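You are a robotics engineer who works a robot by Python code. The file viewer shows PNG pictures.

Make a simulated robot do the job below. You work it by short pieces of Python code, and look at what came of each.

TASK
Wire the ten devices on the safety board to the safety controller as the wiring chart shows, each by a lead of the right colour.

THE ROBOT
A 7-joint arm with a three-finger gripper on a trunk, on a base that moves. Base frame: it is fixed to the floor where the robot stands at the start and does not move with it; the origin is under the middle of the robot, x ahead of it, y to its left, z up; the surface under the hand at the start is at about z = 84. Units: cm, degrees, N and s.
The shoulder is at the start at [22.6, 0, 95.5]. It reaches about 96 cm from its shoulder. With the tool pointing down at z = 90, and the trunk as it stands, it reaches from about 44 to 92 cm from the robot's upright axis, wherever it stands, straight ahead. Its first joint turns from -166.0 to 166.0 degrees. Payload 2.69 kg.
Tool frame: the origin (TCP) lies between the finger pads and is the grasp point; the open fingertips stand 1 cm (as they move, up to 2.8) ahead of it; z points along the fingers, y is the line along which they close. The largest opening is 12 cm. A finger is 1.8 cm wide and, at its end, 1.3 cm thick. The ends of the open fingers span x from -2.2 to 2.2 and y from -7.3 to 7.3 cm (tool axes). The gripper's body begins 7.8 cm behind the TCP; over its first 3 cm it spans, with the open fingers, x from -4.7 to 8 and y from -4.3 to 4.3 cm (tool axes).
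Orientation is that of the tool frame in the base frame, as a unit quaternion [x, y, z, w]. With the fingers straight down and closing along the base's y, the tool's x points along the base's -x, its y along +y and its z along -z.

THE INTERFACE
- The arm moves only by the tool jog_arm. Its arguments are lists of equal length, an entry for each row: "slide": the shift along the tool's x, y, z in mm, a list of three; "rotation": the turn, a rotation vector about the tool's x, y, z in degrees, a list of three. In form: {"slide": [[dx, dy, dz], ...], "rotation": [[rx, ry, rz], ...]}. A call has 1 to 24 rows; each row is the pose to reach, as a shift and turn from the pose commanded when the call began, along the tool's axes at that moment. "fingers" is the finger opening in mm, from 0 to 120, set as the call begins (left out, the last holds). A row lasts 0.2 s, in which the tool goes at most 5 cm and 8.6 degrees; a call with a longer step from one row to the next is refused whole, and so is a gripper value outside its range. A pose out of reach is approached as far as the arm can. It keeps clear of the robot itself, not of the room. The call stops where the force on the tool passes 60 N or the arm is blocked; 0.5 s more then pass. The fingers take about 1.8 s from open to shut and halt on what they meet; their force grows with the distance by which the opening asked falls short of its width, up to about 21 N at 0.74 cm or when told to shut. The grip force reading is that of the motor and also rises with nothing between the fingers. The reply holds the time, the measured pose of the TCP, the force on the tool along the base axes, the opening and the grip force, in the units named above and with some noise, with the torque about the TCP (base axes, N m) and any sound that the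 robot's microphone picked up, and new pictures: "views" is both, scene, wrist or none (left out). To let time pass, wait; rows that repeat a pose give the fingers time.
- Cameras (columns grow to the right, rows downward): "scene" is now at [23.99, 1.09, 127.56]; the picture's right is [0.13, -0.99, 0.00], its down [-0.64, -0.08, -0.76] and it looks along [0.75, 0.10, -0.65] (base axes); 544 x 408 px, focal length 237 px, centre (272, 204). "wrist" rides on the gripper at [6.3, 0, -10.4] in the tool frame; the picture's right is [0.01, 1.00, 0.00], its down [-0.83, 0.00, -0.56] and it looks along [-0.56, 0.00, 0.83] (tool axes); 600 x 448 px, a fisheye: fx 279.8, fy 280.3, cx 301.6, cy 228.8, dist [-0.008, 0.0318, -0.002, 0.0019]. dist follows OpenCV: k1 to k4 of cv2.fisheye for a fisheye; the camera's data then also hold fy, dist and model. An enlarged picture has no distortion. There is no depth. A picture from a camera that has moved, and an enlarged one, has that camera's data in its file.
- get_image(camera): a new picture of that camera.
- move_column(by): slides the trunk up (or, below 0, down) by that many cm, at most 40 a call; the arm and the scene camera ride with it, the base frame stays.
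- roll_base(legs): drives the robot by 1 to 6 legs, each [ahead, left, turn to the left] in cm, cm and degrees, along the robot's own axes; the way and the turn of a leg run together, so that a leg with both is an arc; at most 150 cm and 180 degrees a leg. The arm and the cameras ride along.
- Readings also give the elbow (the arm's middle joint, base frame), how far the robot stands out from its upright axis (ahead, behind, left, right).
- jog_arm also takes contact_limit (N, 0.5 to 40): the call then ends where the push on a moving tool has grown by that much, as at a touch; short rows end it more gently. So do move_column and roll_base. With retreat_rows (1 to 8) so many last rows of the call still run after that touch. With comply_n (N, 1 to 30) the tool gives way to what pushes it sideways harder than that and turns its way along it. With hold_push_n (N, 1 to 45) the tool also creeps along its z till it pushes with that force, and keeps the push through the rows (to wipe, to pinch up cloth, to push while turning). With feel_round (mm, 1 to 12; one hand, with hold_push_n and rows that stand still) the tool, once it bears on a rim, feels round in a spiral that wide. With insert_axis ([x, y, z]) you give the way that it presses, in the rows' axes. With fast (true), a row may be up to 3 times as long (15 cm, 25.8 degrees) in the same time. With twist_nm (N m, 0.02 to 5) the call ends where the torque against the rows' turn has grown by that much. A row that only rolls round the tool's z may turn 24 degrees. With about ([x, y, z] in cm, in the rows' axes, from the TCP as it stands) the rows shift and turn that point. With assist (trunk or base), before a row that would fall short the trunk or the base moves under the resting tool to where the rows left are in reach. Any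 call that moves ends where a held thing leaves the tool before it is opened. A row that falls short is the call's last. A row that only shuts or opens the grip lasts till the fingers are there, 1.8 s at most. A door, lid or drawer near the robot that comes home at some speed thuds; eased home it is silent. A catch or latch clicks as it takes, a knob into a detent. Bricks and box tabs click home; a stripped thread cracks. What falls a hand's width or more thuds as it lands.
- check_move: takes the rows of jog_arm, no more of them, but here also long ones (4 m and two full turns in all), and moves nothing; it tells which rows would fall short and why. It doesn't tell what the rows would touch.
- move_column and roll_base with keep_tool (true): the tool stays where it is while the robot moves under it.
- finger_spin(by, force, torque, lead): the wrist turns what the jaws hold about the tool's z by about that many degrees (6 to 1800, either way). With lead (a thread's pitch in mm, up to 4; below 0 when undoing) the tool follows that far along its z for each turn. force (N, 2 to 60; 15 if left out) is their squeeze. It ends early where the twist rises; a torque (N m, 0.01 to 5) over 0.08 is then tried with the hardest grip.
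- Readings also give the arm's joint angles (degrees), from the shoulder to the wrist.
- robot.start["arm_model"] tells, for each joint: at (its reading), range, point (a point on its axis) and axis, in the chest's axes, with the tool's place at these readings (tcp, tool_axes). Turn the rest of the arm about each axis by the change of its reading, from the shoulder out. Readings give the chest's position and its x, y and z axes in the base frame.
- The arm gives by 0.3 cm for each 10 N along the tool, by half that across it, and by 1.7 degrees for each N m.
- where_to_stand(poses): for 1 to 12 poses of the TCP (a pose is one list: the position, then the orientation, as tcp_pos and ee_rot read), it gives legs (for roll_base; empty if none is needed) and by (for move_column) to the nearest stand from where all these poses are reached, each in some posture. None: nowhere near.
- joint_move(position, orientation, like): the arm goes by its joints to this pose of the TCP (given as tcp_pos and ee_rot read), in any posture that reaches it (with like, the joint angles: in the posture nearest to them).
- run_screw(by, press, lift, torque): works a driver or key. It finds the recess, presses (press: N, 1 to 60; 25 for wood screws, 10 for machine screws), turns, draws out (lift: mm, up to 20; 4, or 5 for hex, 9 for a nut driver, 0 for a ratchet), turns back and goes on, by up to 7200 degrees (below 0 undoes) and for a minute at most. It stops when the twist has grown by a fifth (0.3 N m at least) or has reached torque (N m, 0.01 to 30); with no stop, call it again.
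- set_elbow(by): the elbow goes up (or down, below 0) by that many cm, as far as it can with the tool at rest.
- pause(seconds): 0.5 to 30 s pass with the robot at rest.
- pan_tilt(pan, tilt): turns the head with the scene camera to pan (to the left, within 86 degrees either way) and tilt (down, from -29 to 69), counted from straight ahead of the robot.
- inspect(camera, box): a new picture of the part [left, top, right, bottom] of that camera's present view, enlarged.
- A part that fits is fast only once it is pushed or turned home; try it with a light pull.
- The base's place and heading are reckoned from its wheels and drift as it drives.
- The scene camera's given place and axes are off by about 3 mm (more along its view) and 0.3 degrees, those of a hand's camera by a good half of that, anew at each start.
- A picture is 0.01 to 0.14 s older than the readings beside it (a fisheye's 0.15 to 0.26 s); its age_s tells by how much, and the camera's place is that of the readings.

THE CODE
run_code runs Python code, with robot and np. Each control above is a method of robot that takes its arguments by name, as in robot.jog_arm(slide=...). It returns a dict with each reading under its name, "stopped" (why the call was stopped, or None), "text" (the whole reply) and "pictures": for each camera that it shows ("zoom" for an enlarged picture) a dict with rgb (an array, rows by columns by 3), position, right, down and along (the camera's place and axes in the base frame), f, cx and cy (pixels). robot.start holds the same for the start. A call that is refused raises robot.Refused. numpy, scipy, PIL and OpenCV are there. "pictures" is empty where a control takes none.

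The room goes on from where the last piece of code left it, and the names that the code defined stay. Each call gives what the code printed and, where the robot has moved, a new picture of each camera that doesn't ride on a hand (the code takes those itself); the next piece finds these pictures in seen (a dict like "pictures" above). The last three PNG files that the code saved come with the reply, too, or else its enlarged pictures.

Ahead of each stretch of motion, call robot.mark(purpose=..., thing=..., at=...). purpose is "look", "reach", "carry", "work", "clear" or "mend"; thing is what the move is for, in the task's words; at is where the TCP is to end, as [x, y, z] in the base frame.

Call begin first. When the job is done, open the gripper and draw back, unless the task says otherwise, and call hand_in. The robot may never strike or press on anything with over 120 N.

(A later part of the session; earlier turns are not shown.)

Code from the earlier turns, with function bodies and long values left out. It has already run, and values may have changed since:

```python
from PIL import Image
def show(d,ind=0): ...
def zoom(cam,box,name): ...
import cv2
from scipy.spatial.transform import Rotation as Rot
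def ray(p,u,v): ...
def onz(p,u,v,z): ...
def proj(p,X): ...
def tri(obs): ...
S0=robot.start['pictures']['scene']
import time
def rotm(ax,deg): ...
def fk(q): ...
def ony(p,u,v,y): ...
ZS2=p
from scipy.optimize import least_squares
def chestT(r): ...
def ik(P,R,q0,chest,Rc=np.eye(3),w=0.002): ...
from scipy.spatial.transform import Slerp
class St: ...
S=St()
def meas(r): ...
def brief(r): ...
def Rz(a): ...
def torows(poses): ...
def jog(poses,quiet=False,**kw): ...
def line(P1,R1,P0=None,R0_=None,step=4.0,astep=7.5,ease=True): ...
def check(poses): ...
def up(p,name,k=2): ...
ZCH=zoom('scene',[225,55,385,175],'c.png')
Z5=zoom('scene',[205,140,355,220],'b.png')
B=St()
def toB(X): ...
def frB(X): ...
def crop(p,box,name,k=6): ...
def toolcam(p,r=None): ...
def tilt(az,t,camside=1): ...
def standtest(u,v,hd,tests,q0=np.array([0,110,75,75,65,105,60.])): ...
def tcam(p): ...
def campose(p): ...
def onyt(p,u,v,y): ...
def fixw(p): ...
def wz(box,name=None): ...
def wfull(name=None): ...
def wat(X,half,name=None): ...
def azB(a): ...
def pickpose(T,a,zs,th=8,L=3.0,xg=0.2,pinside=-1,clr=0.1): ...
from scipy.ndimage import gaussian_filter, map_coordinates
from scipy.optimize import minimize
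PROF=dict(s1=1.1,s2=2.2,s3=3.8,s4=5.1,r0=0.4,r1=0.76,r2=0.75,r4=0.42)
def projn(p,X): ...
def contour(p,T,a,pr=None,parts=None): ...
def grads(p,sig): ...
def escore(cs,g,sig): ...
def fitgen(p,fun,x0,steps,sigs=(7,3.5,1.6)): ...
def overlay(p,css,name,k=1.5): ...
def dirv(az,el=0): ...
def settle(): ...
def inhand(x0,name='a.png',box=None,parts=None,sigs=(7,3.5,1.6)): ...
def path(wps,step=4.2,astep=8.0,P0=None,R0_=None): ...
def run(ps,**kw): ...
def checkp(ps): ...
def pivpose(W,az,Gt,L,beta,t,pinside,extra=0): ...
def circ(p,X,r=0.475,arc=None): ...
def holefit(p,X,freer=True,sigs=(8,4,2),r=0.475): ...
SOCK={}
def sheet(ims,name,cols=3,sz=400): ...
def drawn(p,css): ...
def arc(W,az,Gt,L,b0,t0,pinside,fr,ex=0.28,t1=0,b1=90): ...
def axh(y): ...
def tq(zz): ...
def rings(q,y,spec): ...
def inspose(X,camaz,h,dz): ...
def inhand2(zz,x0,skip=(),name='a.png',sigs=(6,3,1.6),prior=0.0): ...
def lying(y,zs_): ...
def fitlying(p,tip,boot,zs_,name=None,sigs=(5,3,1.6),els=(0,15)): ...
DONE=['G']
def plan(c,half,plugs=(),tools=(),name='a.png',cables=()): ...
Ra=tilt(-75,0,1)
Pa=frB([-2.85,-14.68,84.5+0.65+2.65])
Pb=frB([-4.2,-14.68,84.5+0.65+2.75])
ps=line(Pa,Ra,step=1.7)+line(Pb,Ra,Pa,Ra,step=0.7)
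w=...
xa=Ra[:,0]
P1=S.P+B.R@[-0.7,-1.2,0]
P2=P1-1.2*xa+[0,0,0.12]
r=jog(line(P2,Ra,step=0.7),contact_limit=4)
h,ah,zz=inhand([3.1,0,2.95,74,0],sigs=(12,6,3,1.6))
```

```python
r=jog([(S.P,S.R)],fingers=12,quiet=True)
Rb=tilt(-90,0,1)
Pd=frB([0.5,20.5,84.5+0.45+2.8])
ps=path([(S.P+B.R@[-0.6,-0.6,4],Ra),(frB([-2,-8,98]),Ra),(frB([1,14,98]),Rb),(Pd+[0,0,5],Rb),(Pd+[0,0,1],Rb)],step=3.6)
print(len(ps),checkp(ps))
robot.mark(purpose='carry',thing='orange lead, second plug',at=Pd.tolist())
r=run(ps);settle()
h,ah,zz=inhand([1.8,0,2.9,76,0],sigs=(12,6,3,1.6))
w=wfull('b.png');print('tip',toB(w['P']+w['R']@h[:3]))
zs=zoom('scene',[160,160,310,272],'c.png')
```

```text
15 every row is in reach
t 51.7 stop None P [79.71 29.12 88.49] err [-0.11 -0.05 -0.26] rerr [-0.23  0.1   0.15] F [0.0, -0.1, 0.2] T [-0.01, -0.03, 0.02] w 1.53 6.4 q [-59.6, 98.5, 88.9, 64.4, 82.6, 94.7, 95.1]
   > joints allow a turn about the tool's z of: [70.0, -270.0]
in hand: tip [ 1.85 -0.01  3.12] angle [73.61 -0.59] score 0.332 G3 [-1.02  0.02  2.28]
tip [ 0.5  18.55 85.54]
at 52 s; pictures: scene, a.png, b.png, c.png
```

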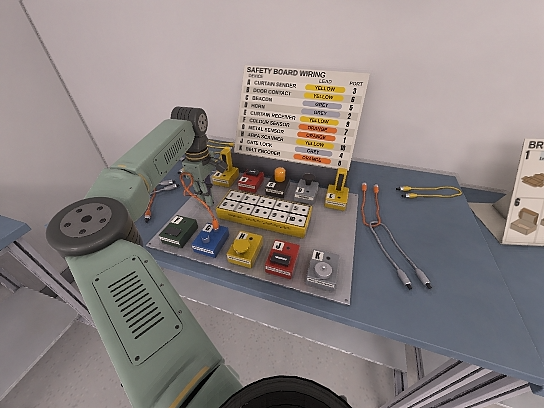

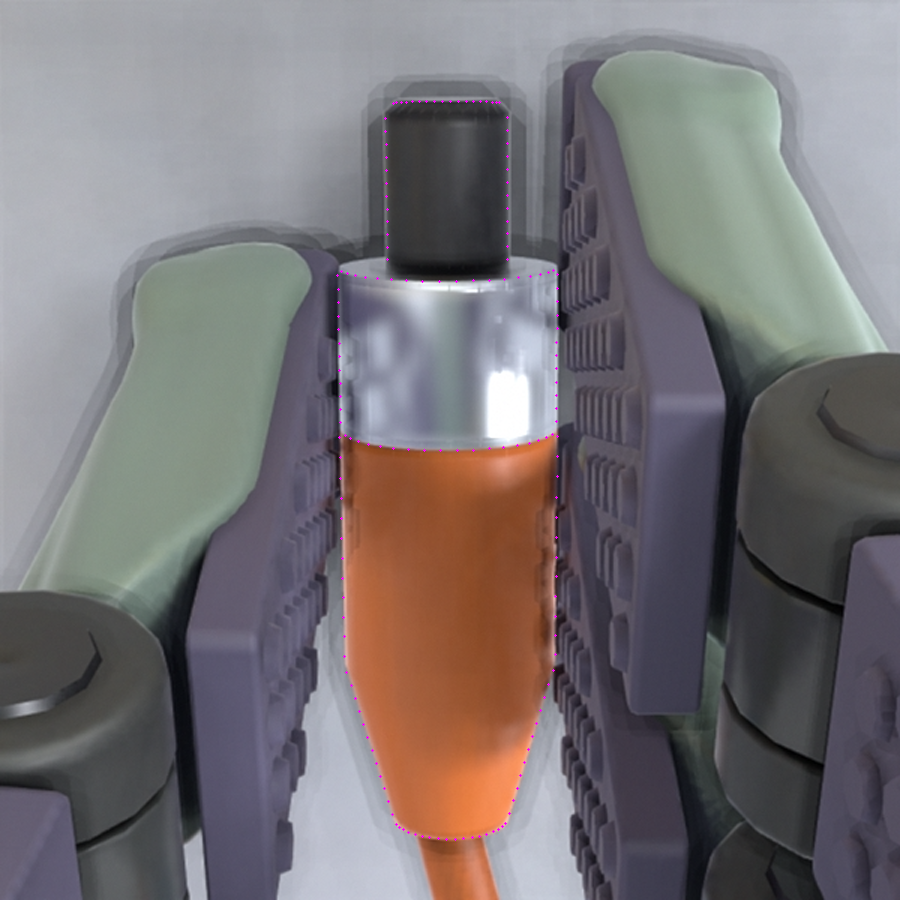

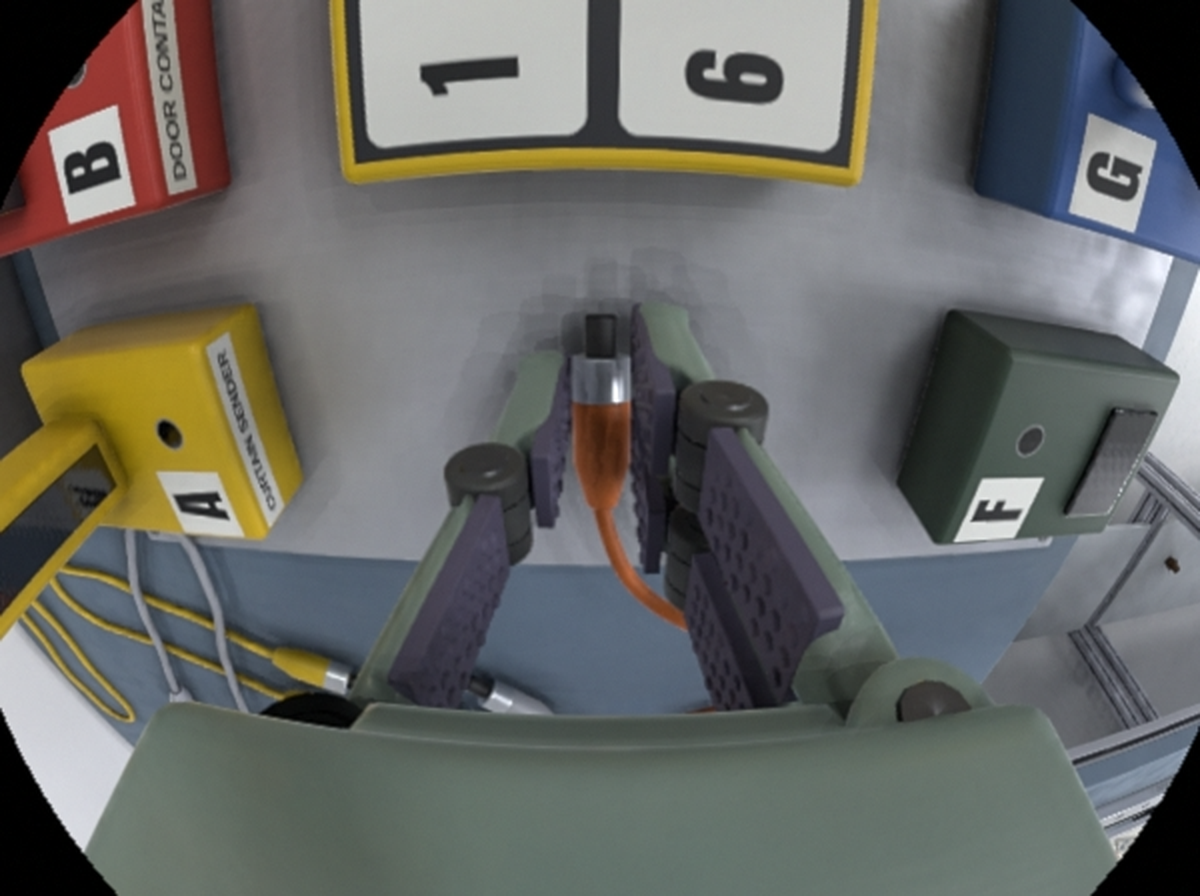

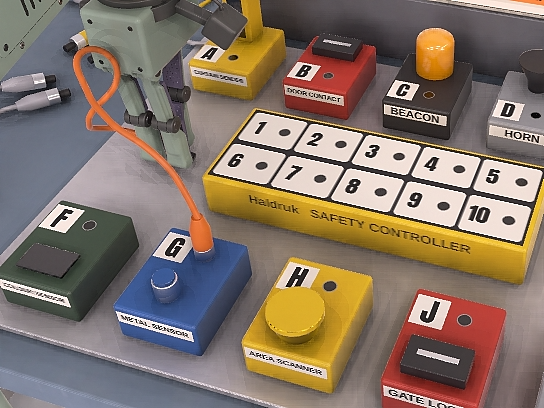

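```python
z1=wz([380,30,470,120],'a.png');z2=wz([140,30,230,120],'b.png');z3=wz([255,30,345,120],'c.png')
print(B.R.T@(w['P']-S.P))
```

```text
[-0.02 -0.08 -0.1 ]
at 52 s; pictures: a.png, b.png, c.png
```

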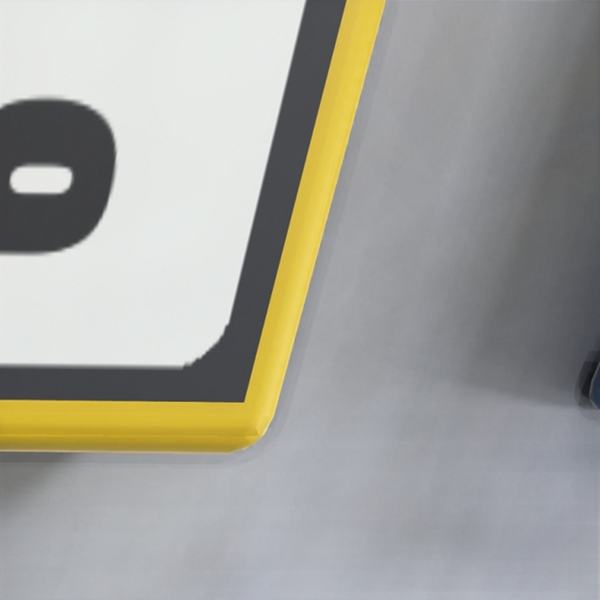

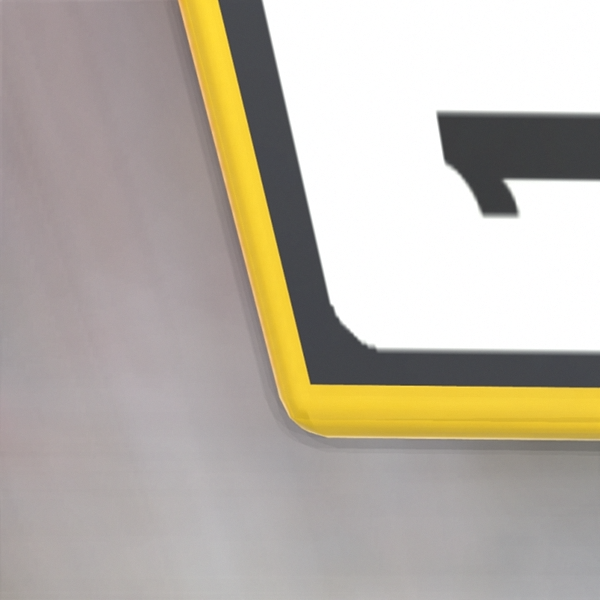

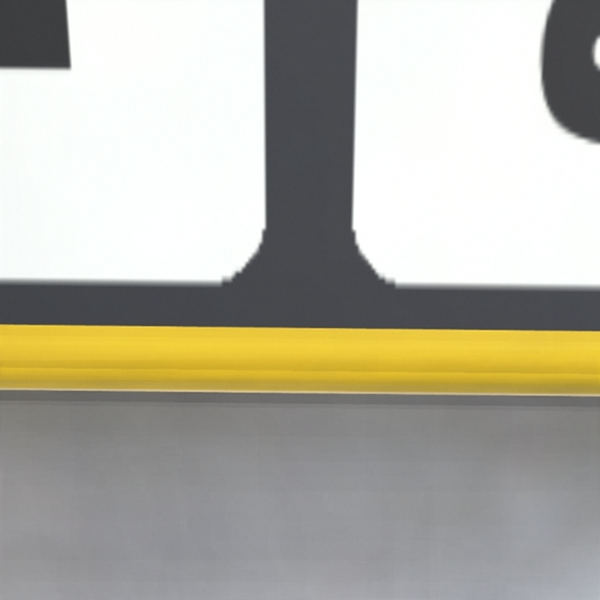

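```python
print('plate corners',toB(onz(z1,246,402,88.75)),toB(onz(z2,310,384,88.75)))
print('edges',toB(onz(z1,301,300,88.6)),toB(onz(z1,120,451,88.55)),toB(onz(z2,256,300,88.6)),toB(onz(z2,450,438,88.55)),toB(onz(z3,300,392,88.55)))
```

```text
plate corners [-4.08 14.33 88.75] [ 5.07 14.32 88.75]
edges [-4.38 13.63 88.6 ] [-3.18 14.71 88.55] [ 5.4  13.76 88.6 ] [ 4.08 14.7  88.55] [ 0.55 14.71 88.55]
at 52 s; pictures: none, as the robot has not moved
```

```python
def pivc(h,xc):
    a=axh(h);s=(h[0]-xc)/a[0];c=np.array(h[:3])-s*a;c[1]=0;return c,s
c,sc_=pivc(h,-0.62);print(c,sc_)
Wc=frB([-4.36+0.42,14.78,87.95]);t0=34-(90-abs(h[3]))
Ph,Rh=pivpose(Wc+B.R@[0,0.6,0],-90,c,sc_,34,t0,1)
ps=path([(Ph+B.R@[1.2,1.8,-0.3],tilt(-90,t0*.6,1)),(Ph,Rh)],step=2.5,astep=6)
print([toB(p_) for p_,_ in ps])
robot.mark(purpose='work',thing='orange lead, second plug: stand it upright in the grip',at=pivpose(Wc,-90,c,sc_,90,0,1)[0].tolist())
r=run(ps);settle()
h,ah,zz=inhand(h,box=[235,120,365,250]);Image.fromarray(zz['rgb']).save('b.png')
print('tip',toB(zz['P']+zz['R']@h[:3]),B.R.T@(zz['P']-S.P))
zs=zoom('scene',[175,165,265,232],'c.png')
```

```text
[-0.62  0.    2.39] 2.5799369531283554
[array([-0.21, 20.13, 89.28]), array([-1.58, 19.24, 90.27]), array([-2.77, 18.19, 90.87]), array([-3.63, 17.05, 91.11]), array([-3.94, 16.43, 91.16])]
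t 53.7 stop None P [74.68 25.95 90.98] err [-0.04 -0.02 -0.18] rerr [ 0.17 -0.24  0.23] F [-0.1, -0.2, -0.8] T [0.03, -0.02, 0.02] w 1.53 6.2 q [-67.7, 106.3, 90.7, 92.2, 91.1, 92.8, 76.3]
   > joints allow a turn about the tool's z of: [90.0, -250.0]
in hand: tip [ 1.85 -0.01  3.15] angle [74.47 -0.68] score 0.321 G3 [-1.04  0.02  2.35]
tip [-3.88 15.58 87.53] [ 0.03 -0.05 -0.07]
at 54 s; pictures: scene, a.png, b.png, c.png
```

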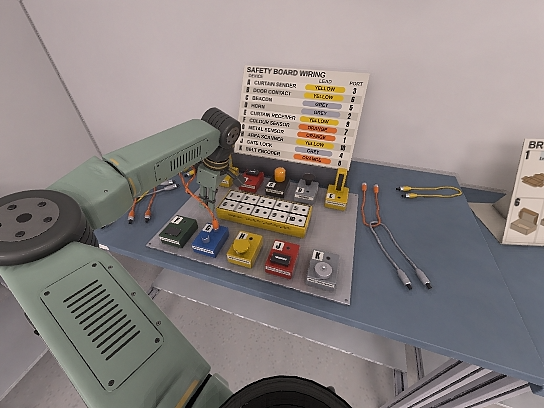

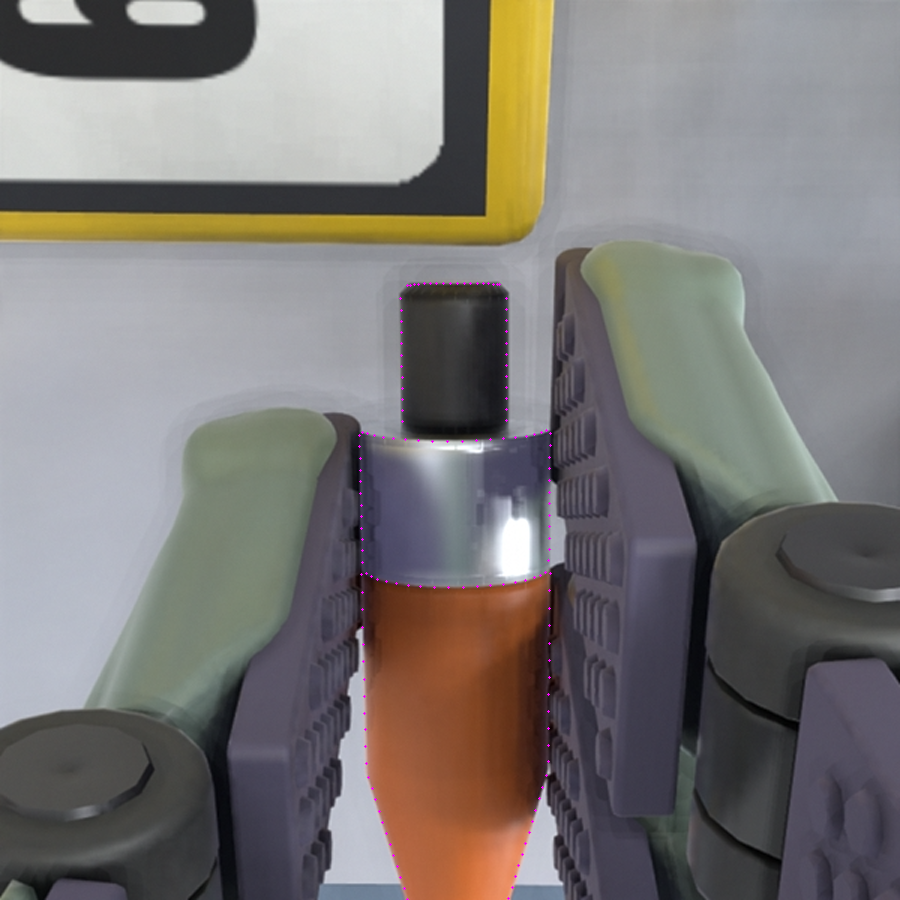

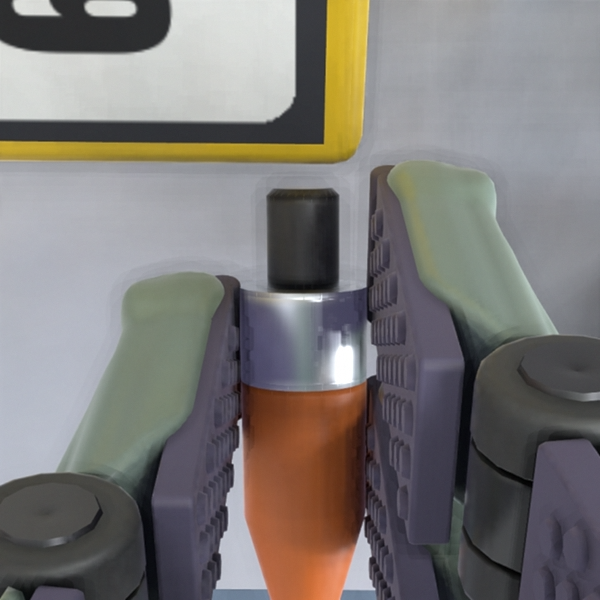

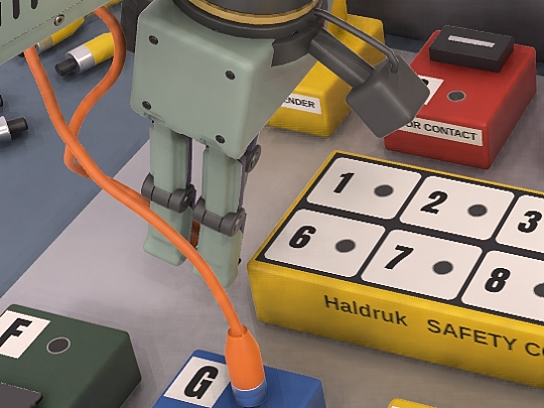

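```python
edge=toB(onz(zz,300,162,88.55));side=toB(onz(zz,363,110,88.55));print(edge,side)
off=B.R.T@(zz['P']-S.P)
c,sc_=pivc(h,-0.62);t0=34-(90-abs(h[3]))
Wc=frB([side[0]+0.44-off[0],edge[1]-off[1],87.95])
def arc(W,az,c,L,b0,t0,pinside,n=10,ex=0.06,t1=0,b1=90,rise=0.1):
    return [pivpose(W+[0,0,rise*f**2],az,c,L,b0+(b1-b0)*f,t0+(t1-t0)*f**1.4,pinside,extra=ex+0.06*np.sin(np.pi*f)) for f in np.linspace(0,1,n)]
ps=[pivpose(Wc+B.R@[0,0.3,0],-90,c,sc_,34,t0,1)]+arc(Wc,-90,c,sc_,34,t0,1)
print([toB(p_) for p_,_ in ps])
r=jog(ps,contact_limit=8);r=settle();brief(r)
h,ah,zz=inhand([-0.62,0,4.97,0,0],box=[240,130,360,250],sigs=(10,5,2));Image.fromarray(zz['rgb']).save('b.png')
zs=zoom('scene',[175,165,265,232],'c.png')
```

```text
[-3.86 14.5  88.55] [-4.48 13.89 88.55]
[array([-4.07, 15.82, 91.19]), array([-4.07, 15.46, 91.19]), array([-4.07, 15.34, 91.46]), array([-4.07, 15.21, 91.73]), array([-4.07, 15.08, 91.98]), array([-4.07, 14.95, 92.22]), array([-4.07, 14.81, 92.45]), array([-4.07, 14.67, 92.64]), array([-4.07, 14.53, 92.82]), array([-4.07, 14.4 , 92.96]), array([-4.07, 14.26, 93.07])]
t 57.0 stop None P [74.07 23.89 92.98] err [-0.13  0.03 -0.09] rerr [0.25 0.06 0.06] F [0.3, 3.8, 0.3] T [0.16, -0.03, -0.02] w 1.47 6.0 q [-67.9, 102.9, 84.4, 83.8, 77.9, 96.9, 83.1]
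   > joints allow a turn about the tool's z of: [90.0, -260.0]
t 57.9 stop None P [74.07 23.87 92.98] err [-0.13  0.01 -0.09] rerr [0.25 0.06 0.06] F [0.6, 2.9, 0.6] T [0.12, -0.04, -0.01] w 1.47 5.4 q [-67.8, 102.9, 84.4, 83.7, 77.9, 96.9, 83.1]
   > mean force: [0.19, 2.97, 0.5]
in hand: tip [-0.01 -0.05  4.72] angle [-6.26 -2.37] score 0.258 G3 [0.32 0.07 1.75]
at 58 s; pictures: scene, a.png, b.png, c.png
```

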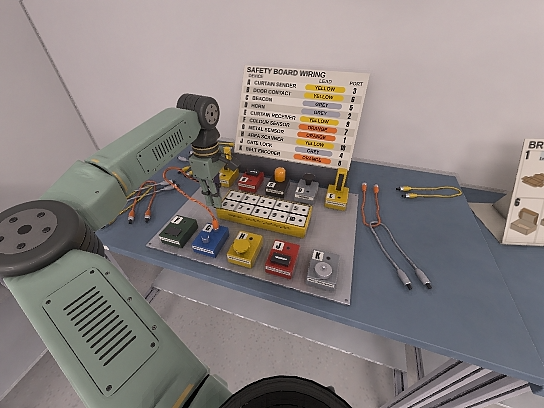

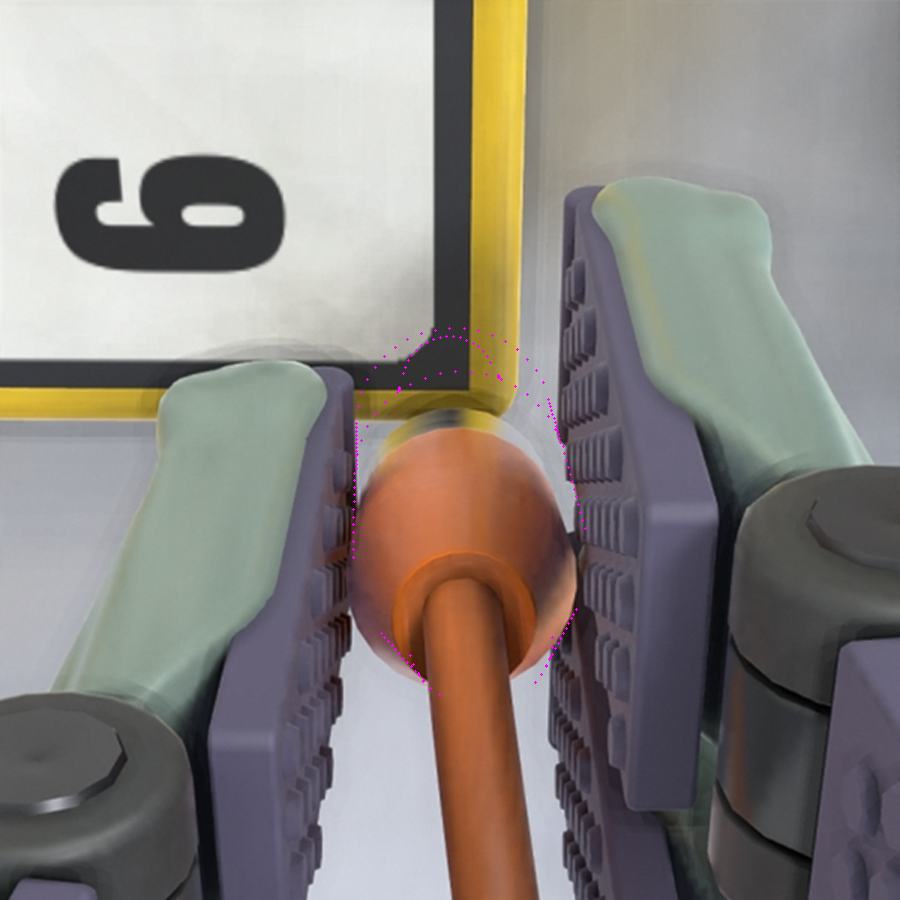

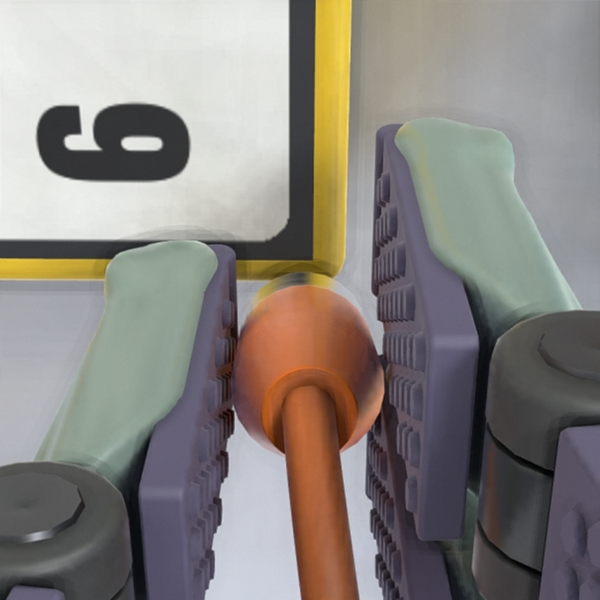

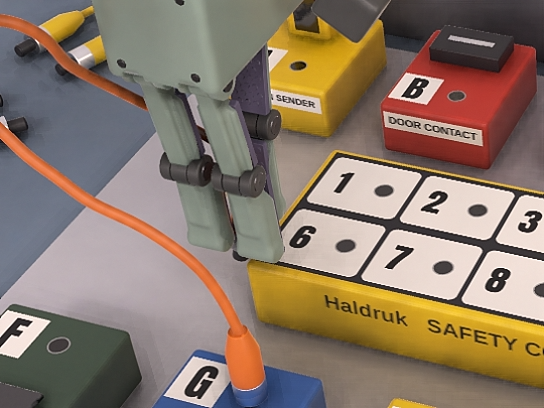

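```python
def radius_at(s):
    pr=PROF;return np.where(s<0,-1,np.where(s<pr['s1'],pr['r0'],np.where(s<pr['s3'],0.75,np.where(s<pr['s4'],0.755+(pr['r4']-0.755)*(s-pr['s3'])/(pr['s4']-pr['s3']),np.where(s<pr['s4']+1.2,0.22,-1)))))
_ph=np.linspace(0,2*np.pi,36,endpoint=False)
def vis_contour(p,T,a):
    pr=PROF;c=np.array(p['position']);v=c-T;ax=v@a;e1=v-ax*a;dp=np.linalg.norm(e1);e1/=dp;e2=np.cross(a,e1);sc_=-ax
    X=[];D=[];Wt=[]
    for s,r,wt in [(0.04,pr['r0']-.02,1),(pr['s1'],pr['r1'],1),(pr['s2'],0.75,1),(pr['s3'],pr['r2'],1),(pr['s4']-.02,pr['r4'],1)]:
        ph=_ph
        if s==pr['s3']:
            k=(pr['r4']-pr['r2'])/(pr['s4']-pr['s3']);f1=dp*np.cos(ph)-r;f2=f1-k*(sc_-s);ph=ph[f1*f2<0]
        if s==pr['s4']-.02 and sc_<s: ph=ph[np.cos(ph)>0]
        X.append(np.c_[np.full(len(ph),s),r*np.cos(ph),r*np.sin(ph)]);D.append(np.c_[0*ph,-np.sin(ph),np.cos(ph)]*r*2*np.pi/36)
    for sa,sb,ra,rb in [(0.1,pr['s1'],pr['r0'],pr['r0']),(pr['s1'],pr['s3'],0.745,0.755),(pr['s3'],pr['s4'],pr['r2'],pr['r4'])]:
        n=int((sb-sa)/0.13);t=(np.arange(n)+.5)/n;s=sa+(sb-sa)*t;r=ra+(rb-ra)*t;k=(rb-ra)/(sb-sa);cs=(r+k*(sc_-s))/dp
        if abs(cs[0])<1:
            for sg in(1,-1):
                ph=sg*np.arccos(np.clip(cs,-1,1));X.append(np.c_[s,r*np.cos(ph),r*np.sin(ph)]);D.append(np.c_[np.ones(n),k*np.cos(ph),k*np.sin(ph)]*(sb-sa)/n)
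    X=np.vstack(X);D=np.vstack(D);dv=np.array([sc_,dp,0])-X;dv/=np.linalg.norm(dv,axis=1)[:,None]
    Q=X[:,None]+dv[:,None]*np.array([.12,.3,.6,.9,1.2,1.6,2,2.5,3,3.5,4,4.6,5.2])[None,:,None]
    ok=~(np.hypot(Q[...,1],Q[...,2])<radius_at(Q[...,0])-0.02).any(1)
    M=np.array([-a,e1,e2]);X=X[ok];D=D[ok];q=projn(p,T+X@M);t=projn(p,T+(X+D)@M)-q
    return q,t
def vscore(q,t,g,sig,thr=0.075):
    L=np.linalg.norm(t,axis=1)+1e-9;n=np.c_[-t[:,1],t[:,0]]/L[:,None];q=q-.5;e=0
    for c in range(3):
        e=e+(map_coordinates(g[0][c],[q[:,1],q[:,0]],order=1)*n[:,0]+map_coordinates(g[1][c],[q[:,1],q[:,0]],order=1)*n[:,1])**2
    return np.sum(L*(np.minimum(np.sqrt(np.sqrt(e)*sig),0.3)-thr))/300
def fitv(p,pose,starts,steps,pen=None,sigs=(5,2.5,1.4)):
    G={s:grads(p,s) for s in sigs};steps=np.array(steps,float)
    def cost(y,s): return -vscore(*vis_contour(p,*pose(y)),G[s],s)+(pen(y) if pen else 0)
    cand=sorted([np.array(y,float) for y in starts],key=lambda y:cost(y,sigs[0]))[:8]
    for s,keep in zip(sigs,(4,2,1)):
        res=[minimize(cost,y,args=(s,),method='Nelder-Mead',options=dict(initial_simplex=np.vstack([y,y+np.diag(steps*s/5)]),xatol=4e-3,fatol=1e-4,maxfev=500)) for y in cand]
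        res.sort(key=lambda r:r.fun);cand=[r.x for r in res[:keep]]
    return cand[0],-res[0].fun
def held(zz,angs,xs=(-0.9,0.9),zs_=(1.7,2.9),name='a.png'):
    q=tq(zz)
    def pose(y):
        a=axh(y);return np.array(y[:3])+3*a,a
    st=[[x,0.02,z,an,0] for an in angs for x in np.arange(xs[0],xs[1]+.01,0.1) for z in np.arange(zs_[0],zs_[1]+.01,0.3)]
    y,sc=fitv(q,pose,st,[.1,.04,.2,3,1],pen=lambda y:0.02*(y[4]/3)**2+0.02*((y[1]-.03)/.1)**2)
    T,a=pose(y);h=np.r_[T,y[3:]]
    if name: overlay(q,[{0:vis_contour(q,T,a)[0]}],name)
    print('held: tip',T,'angle',y[3:],'G3',y[:3],'score',round(sc,3));return h
t_=time.time();h=held(zz,range(-30,10,4));print(time.time()-t_)
```

```text
held: tip [-0.87 -0.01  4.64] angle [-16.86  -0.77] G3 [0.   0.03 1.77] score 0.526
4.066856622695923
at 58 s; pictures: a.png
```

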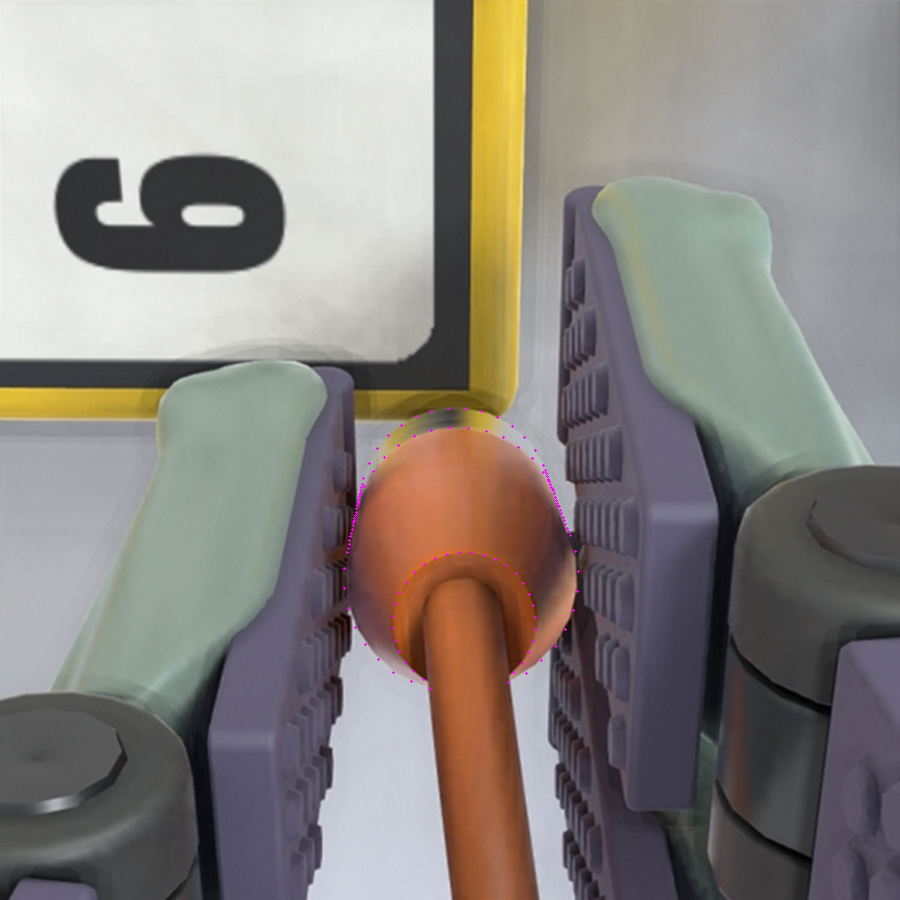

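```python
X1=frB(SOCK['1']+[0.15,0,0])
Ph,Rh=inspose(X1,270,h,2.2)
Rm=Slerp([0,1],Rot.from_matrix([S.R,Rh]))
ps=path([(S.P+B.R@[0.3,0.4,2.6],Rm(.15).as_matrix()),(Ph+[0,0,0.8]+B.R@[-1.5,1,0],Rm(.85).as_matrix()),(Ph,Rh)],step=3,astep=6)
print(len(ps),checkp(ps))
robot.mark(purpose='carry',thing='orange lead, second plug to port 1',at=inspose(X1,270,h,-1.1)[0].tolist())
r=run(ps,fingers=0);settle()
zz=wz([240,130,360,250]);h=held(zz,range(-30,0,4))
X,rr,sc=holefit(zz,X1,sigs=(14,5,2),r=0.46);print(toB(X),rr,sc)
overlay(zz,[circ(zz,X,rr)],'b.png')
print('tip',toB(zz['P']+zz['R']@h[:3]),B.R.T@(zz['P']-S.P))
```

```text
5 every row is in reach
t 59.4 stop None P [79.94 19.43 95.52] err [-0.33  0.02 -0.12] rerr [ 0.03 -0.12  0.04] F [-0.4, -0.6, 0.2] T [0.07, -0.02, 0.01] w 1.47 18.9 q [-53.8, 100.1, 81.6, 59.1, 68.2, 103.6, 90.0]
   > joints allow a turn about the tool's z of: [80.0, -280.0]
held: tip [-0.81 -0.02  4.74] angle [-13.76  -0.83] G3 [-0.1   0.02  1.83] score 0.601
[ 2.59 11.3  88.75] 0.9873516492532673 0.24429600947622107
tip [ 2.65 10.33 90.85] [-0.03 -0.07 -0.01]
at 61 s; pictures: scene, a.png, b.png
```

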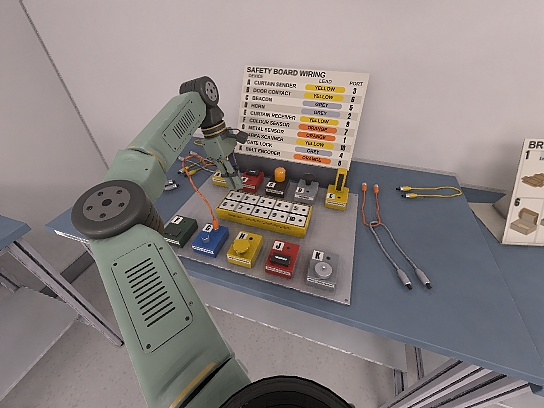

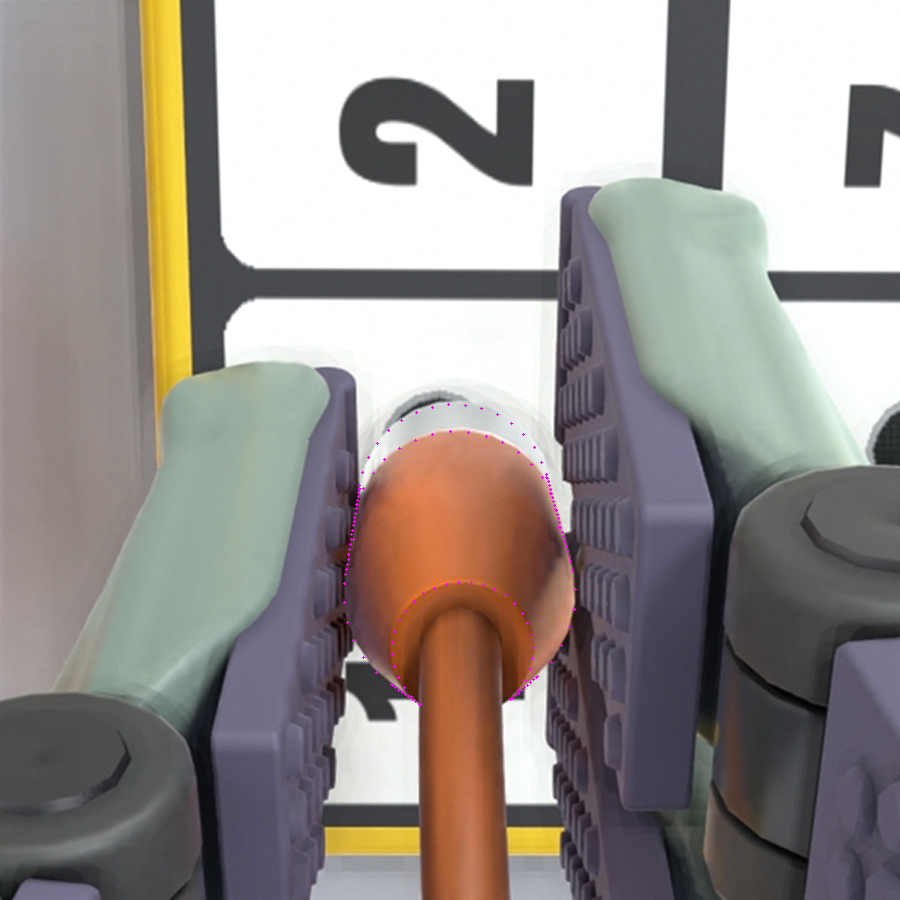

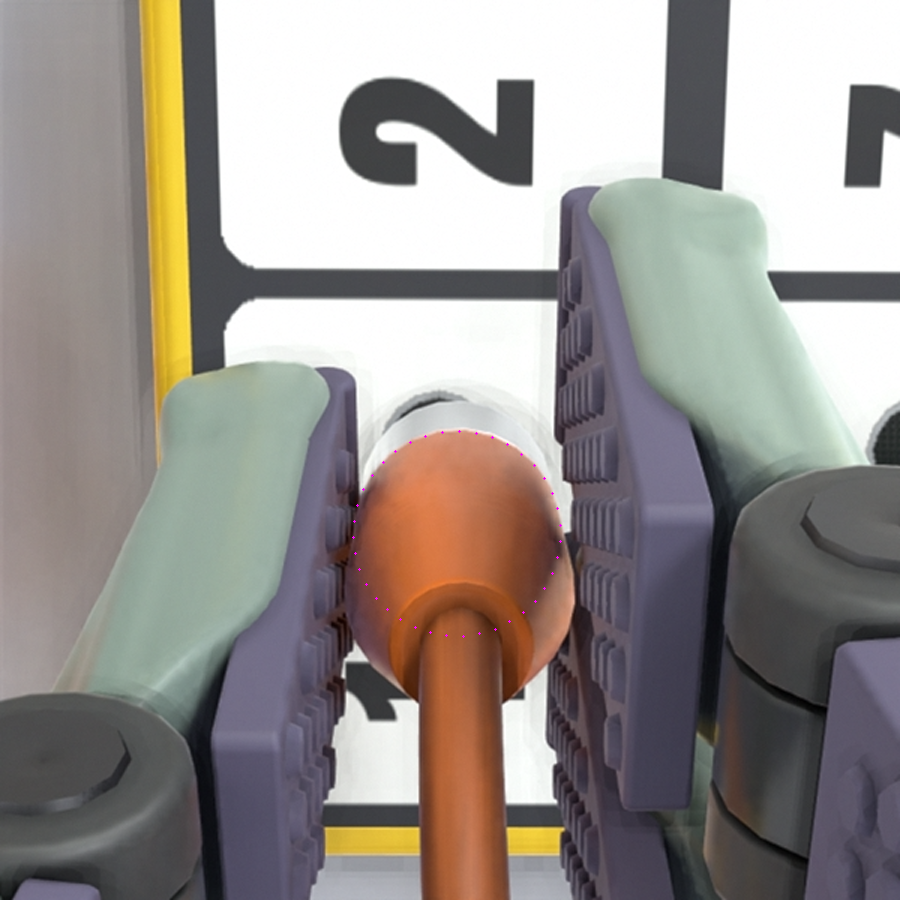

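```python
for i in range(5):
    SOCK[str(i+1)]=np.array([2.55,10.5-5.2*i,88.72]);SOCK[str(i+6)]=np.array([-2.05,10.5-5.2*i,88.72])
def locate(target,keys=None,name='b.png',shift=(0,0,0),maxn=6,sig0=10,verbose=True):
    w=wfull();got=[];ims=[]
    keys=keys or sorted([k for k in SOCK if k not in DONE],key=lambda k:np.linalg.norm(SOCK[k]-SOCK[target]))[:9]
    for k in keys:
        X0=frB(SOCK[k]+shift);c=proj(w,X0)
        if not(25<c[0]<575 and 12<c[1]<345) or np.hypot(c[0]-301,c[1]-229)>290: continue
        c2=np.clip(c,40,[560,408]);zq=wz([c2[0]-40,c2[1]-40,c2[0]+40,c2[1]+40])
        X,rr,sc=holefit(zq,X0,sigs=(sig0,4,2),r=0.46);ok=abs(rr-0.462)<0.022 and sc>0.33 and np.linalg.norm(X-X0)<0.8
        im=drawn(zq,[circ(zq,X,rr)]);cv2.putText(im,k+(' ok' if ok else ' no'),(10,50),0,1.6,(255,0,0),3);ims.append(im)
        if verbose: print('  ',k,toB(X)-SOCK[k],round(rr,3),round(sc,2),ok)
        if ok: got.append((k,X,np.array(zq['position'])))
        if len(got)>=maxn: break
    if name and ims: sheet(ims,name,cols=3,sz=300)
    if not got: print('no holes');return None
    wt=[1/(1+(np.linalg.norm(SOCK[k]-SOCK[target])/7)**2)+(3 if k==target else 0) for k,_,_ in got]
    def f(y):
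        e=[]
        for (k,X,o),q in zip(got,wt):
            Y=frB(SOCK[k]+y);d=(X-o)/np.linalg.norm(X-o);v=Y-o;e+=list((v-(v@d)*d)*np.sqrt(q)/0.04)
        return e+[y[2]/0.12]
    y=least_squares(f,np.zeros(3)).x;print('offset of',target,y,'from',[g[0] for g in got])
    return frB(SOCK[target]+y)
X1=locate('1');print(toB(X1),projn(zz,X1[None])*1.5)
```

```text
1 [ 0.53 -0.    0.  ] 0.458 0.17 False
   6 [ 0.23 -0.02  0.  ] 0.461 0.33 True
   2 [ 0.21 -0.02  0.  ] 0.462 0.45 True
   7 [ 0.22 -0.    0.  ] 0.463 0.45 True
   B [0.3  0.01 0.  ] 0.464 0.42 True
   3 [ 0.19 -0.01  0.  ] 0.463 0.47 True
   8 [0.2  0.01 0.  ] 0.465 0.41 True
offset of 1 [ 0.22 -0.01  0.03] from ['6', '2', '7', 'B', '3', '8']
[ 2.77 10.49 88.75] [[437.79 451.36]]
at 71 s; pictures: b.png
```

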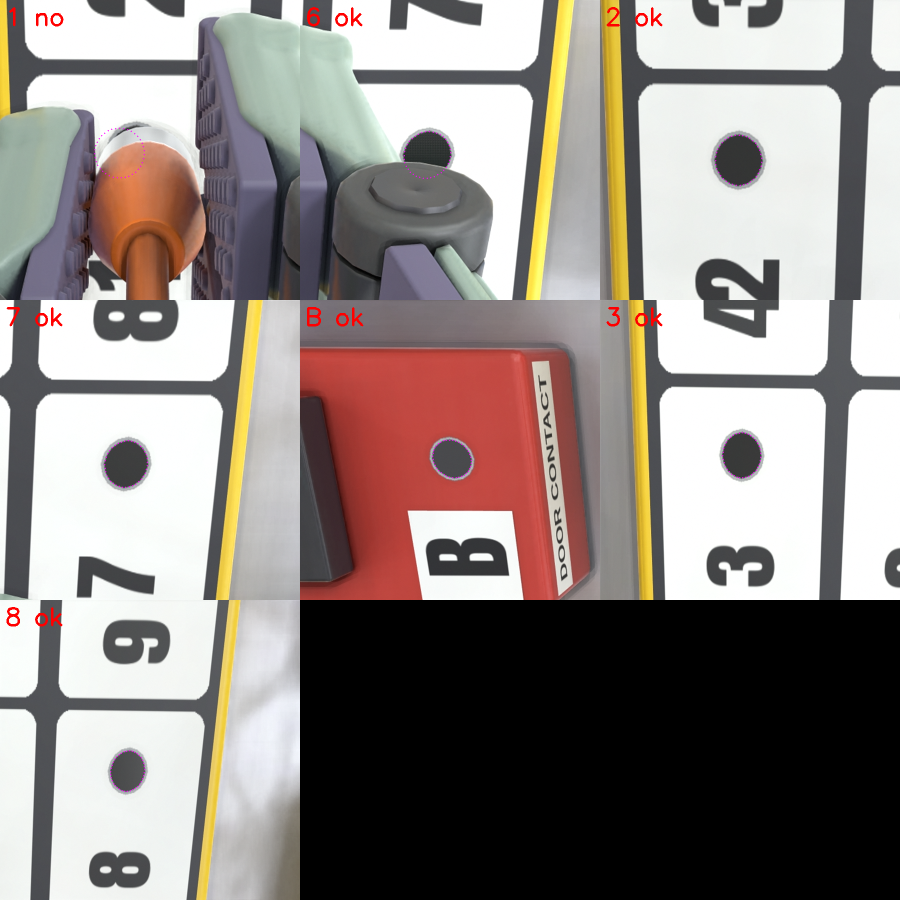

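```python
def insert(X,h,what,depth=1.75,Rn=None,limit=24,w=None):
    w=w or wfull();tipw=w['P']+w['R']@h[:3];d=X-tipw;print('hole minus tip',B.R.T@d)
    Rn=S.R if Rn is None else Rn
    tipc=S.P+S.R@h[:3]+d
    P0=tipc-Rn@h[:3];S.P0=P0;S.off=w['P']-S.P
    robot.mark(purpose='work',thing=what,at=(P0-[0,0,1.1]).tolist())
    zs_=[z_ for z_ in (1.9,1.4,0.9,0.45) if z_<-d[2]-0.25]+[0.15,-0.2,-0.55,-0.9,-1.2,-1.5,-depth]
    r=jog([(P0+[0,0,z_],Rn) for z_ in zs_],contact_limit=limit);S.R=Rn
    snap='snap' in r['text']
    P,_=meas(r);print('depth',round(P0[2]-P[2],2),'SNAP' if snap else 'no snap')
    return r,snap
Rn=inspose(X1,270,h,0)[1]
r,snap=insert(X1,h,'orange lead: plug into port 1',Rn=Rn)
```

```text
hole minus tip [ 0.12  0.17 -2.1 ]
t 77.4 stop None P [80.24 19.37 92.46] err [-0.14  0.07  0.65] rerr [-0.1  -0.02  0.15] F [0.6, 2.5, 14.0] T [0.05, -0.03, 0.05] w 1.47 18.4 q [-54.6, 98.5, 83.6, 62.9, 71.2, 100.3, 88.7]
   > joints allow a turn about the tool's z of: [80.0, -270.0]
depth 1.1 no snap
at 77 s; pictures: scene
```

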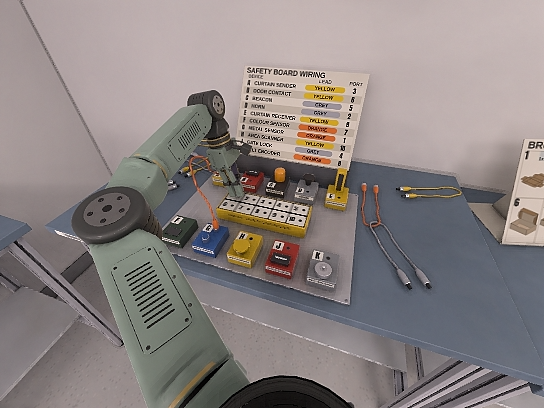

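```python
r=settle();brief(r)
zz=wz([240,130,360,250]);h2=held(zz,range(-24,0,4))
print('tip',toB(zz['P']+zz['R']@h2[:3]),toB(X1),'corner',toB(zz['P']+zz['R']@[-2.2,0,2.8]))
zs=zoom('scene',[212,168,262,208],'b.png')
```

```text
t 77.9 stop None P [80.24 19.38 92.44] err [-0.14  0.08  0.63] rerr [-0.11 -0.18  0.26] F [0.3, 2.2, 13.8] T [0.07, 0.01, 0.01] w 1.47 18.3 q [-54.7, 98.5, 83.6, 62.9, 71.2, 100.3, 88.7]
   > mean force: [0.98, 1.99, 13.99]
held: tip [-0.69  0.02  4.61] angle [-12.92  -0.1 ] G3 [-0.02  0.02  1.68] score 0.651
tip [ 2.83 10.51 87.85] [ 2.77 10.49 88.75] corner [ 2.86 12.41 89.25]
at 78 s; pictures: scene, a.png, b.png
```

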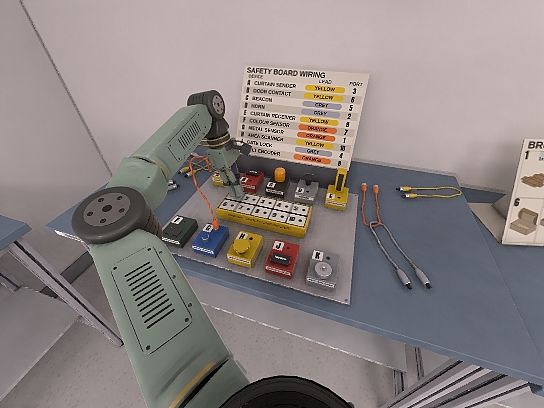

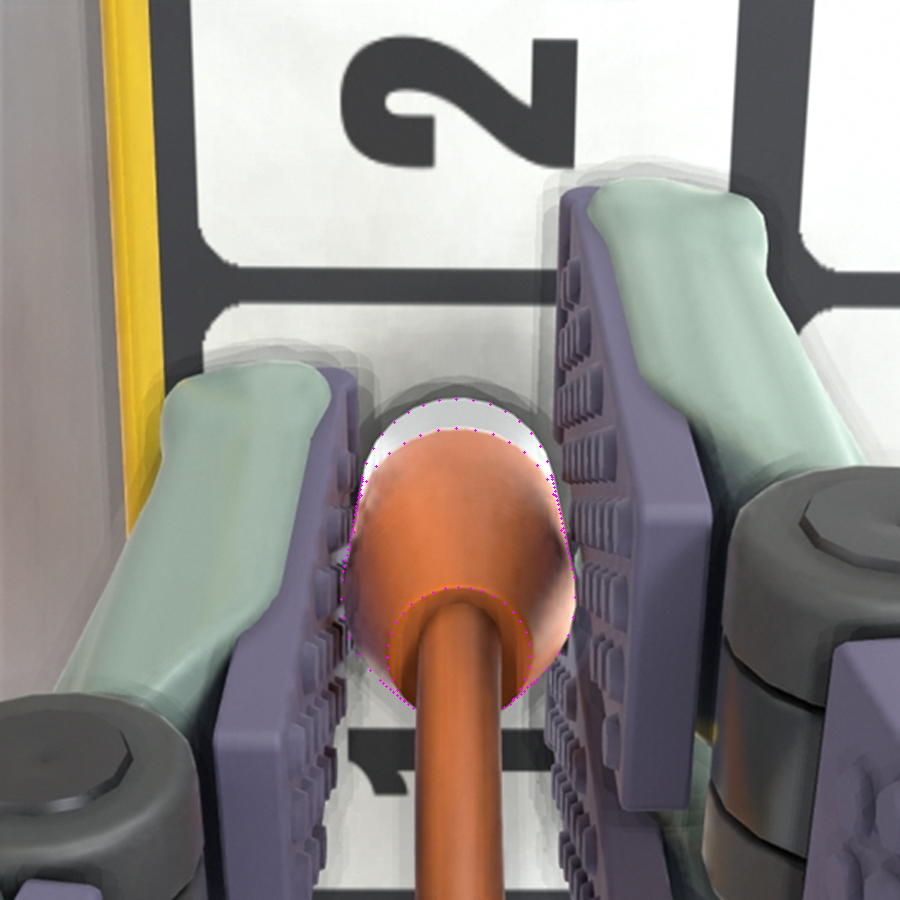

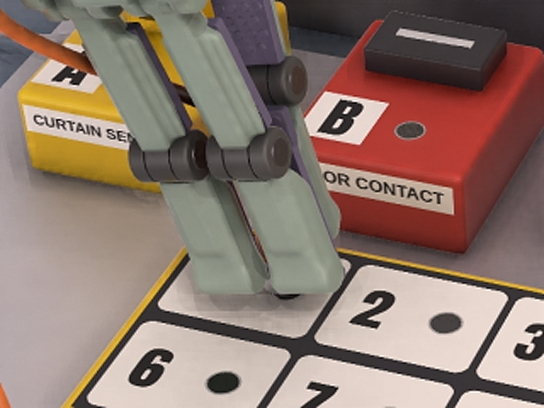

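```python
r=jog([(S.P+[0,0,-0.2],S.R),(S.P+[0,0,-0.4],S.R)]);print('snap' in r['text'])
zs=zoom('scene',[212,168,262,208],'b.png')
```

```text
t 78.6 stop None P [80.29 19.39 91.93] err [-0.09  0.09  0.52] rerr [-0.12 -0.17  0.33] F [0.5, 2.4, 13.6] T [0.05, -0.01, 0.03] w 1.47 18.8 q [-54.7, 98.2, 83.8, 63.0, 71.4, 100.0, 88.7]
   > joints allow a turn about the tool's z of: [80.0, -280.0]
   > heard: snap
True
at 79 s; pictures: scene, b.png
```

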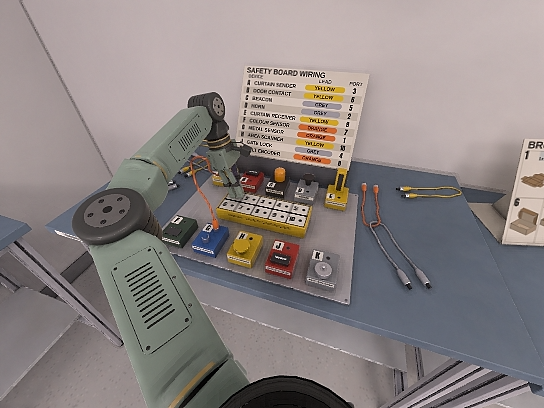

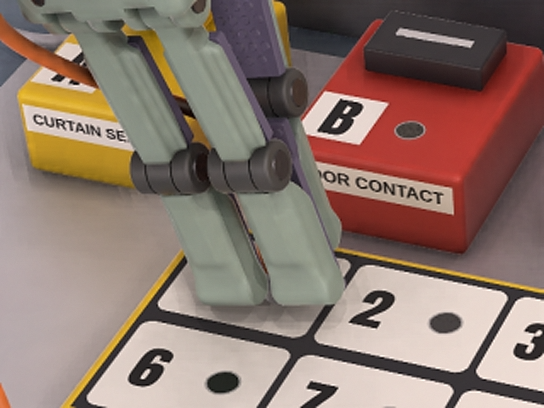

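```python
DONE=['G','1']
za=zoom('scene',[340,165,470,300],'a.png')
zb=zoom('scene',[355,205,415,255],'b.png')
Sn=seen['scene']
print('chart corners')
print(toB(tri([(S0,487/2,78/2),(ZCH,66,38)])[0]),toB(tri([(S0,753/2,86/2),(ZCH,489,66)])[0]))
print('base box right: front foot',toB(onz(ZS2,466,133,84)),'post top',toB(tri([(ZS2,441,30),(Z5,498,170)])[0]))
for z_ in (90,91,92,93): print(z_,toB(onz(Z5,522,170,z_)),toB(onz(Z5,107,105,z_)),toB(onz(ZCH,421,386,z_)))
```

```text
chart corners
[ 38.6   21.16 117.99] [ 36.19 -20.65 118.57]
base box right: front foot [ 24.84 -22.29  84.  ] post top [ 15.72 -18.72  96.29]
90 [ 26.87 -21.25  90.  ] [26.39 22.69 90.  ] [ 28.28 -21.12  90.  ]
91 [ 25.19 -21.17  91.  ] [24.72 21.82 91.  ] [ 26.58 -21.03  91.  ]
92 [ 23.52 -21.08  92.  ] [23.06 20.94 92.  ] [ 24.87 -20.95  92.  ]
93 [ 21.85 -20.99  93.  ] [21.4  20.06 93.  ] [ 23.17 -20.86  93.  ]
at 79 s; pictures: a.png, b.png
```

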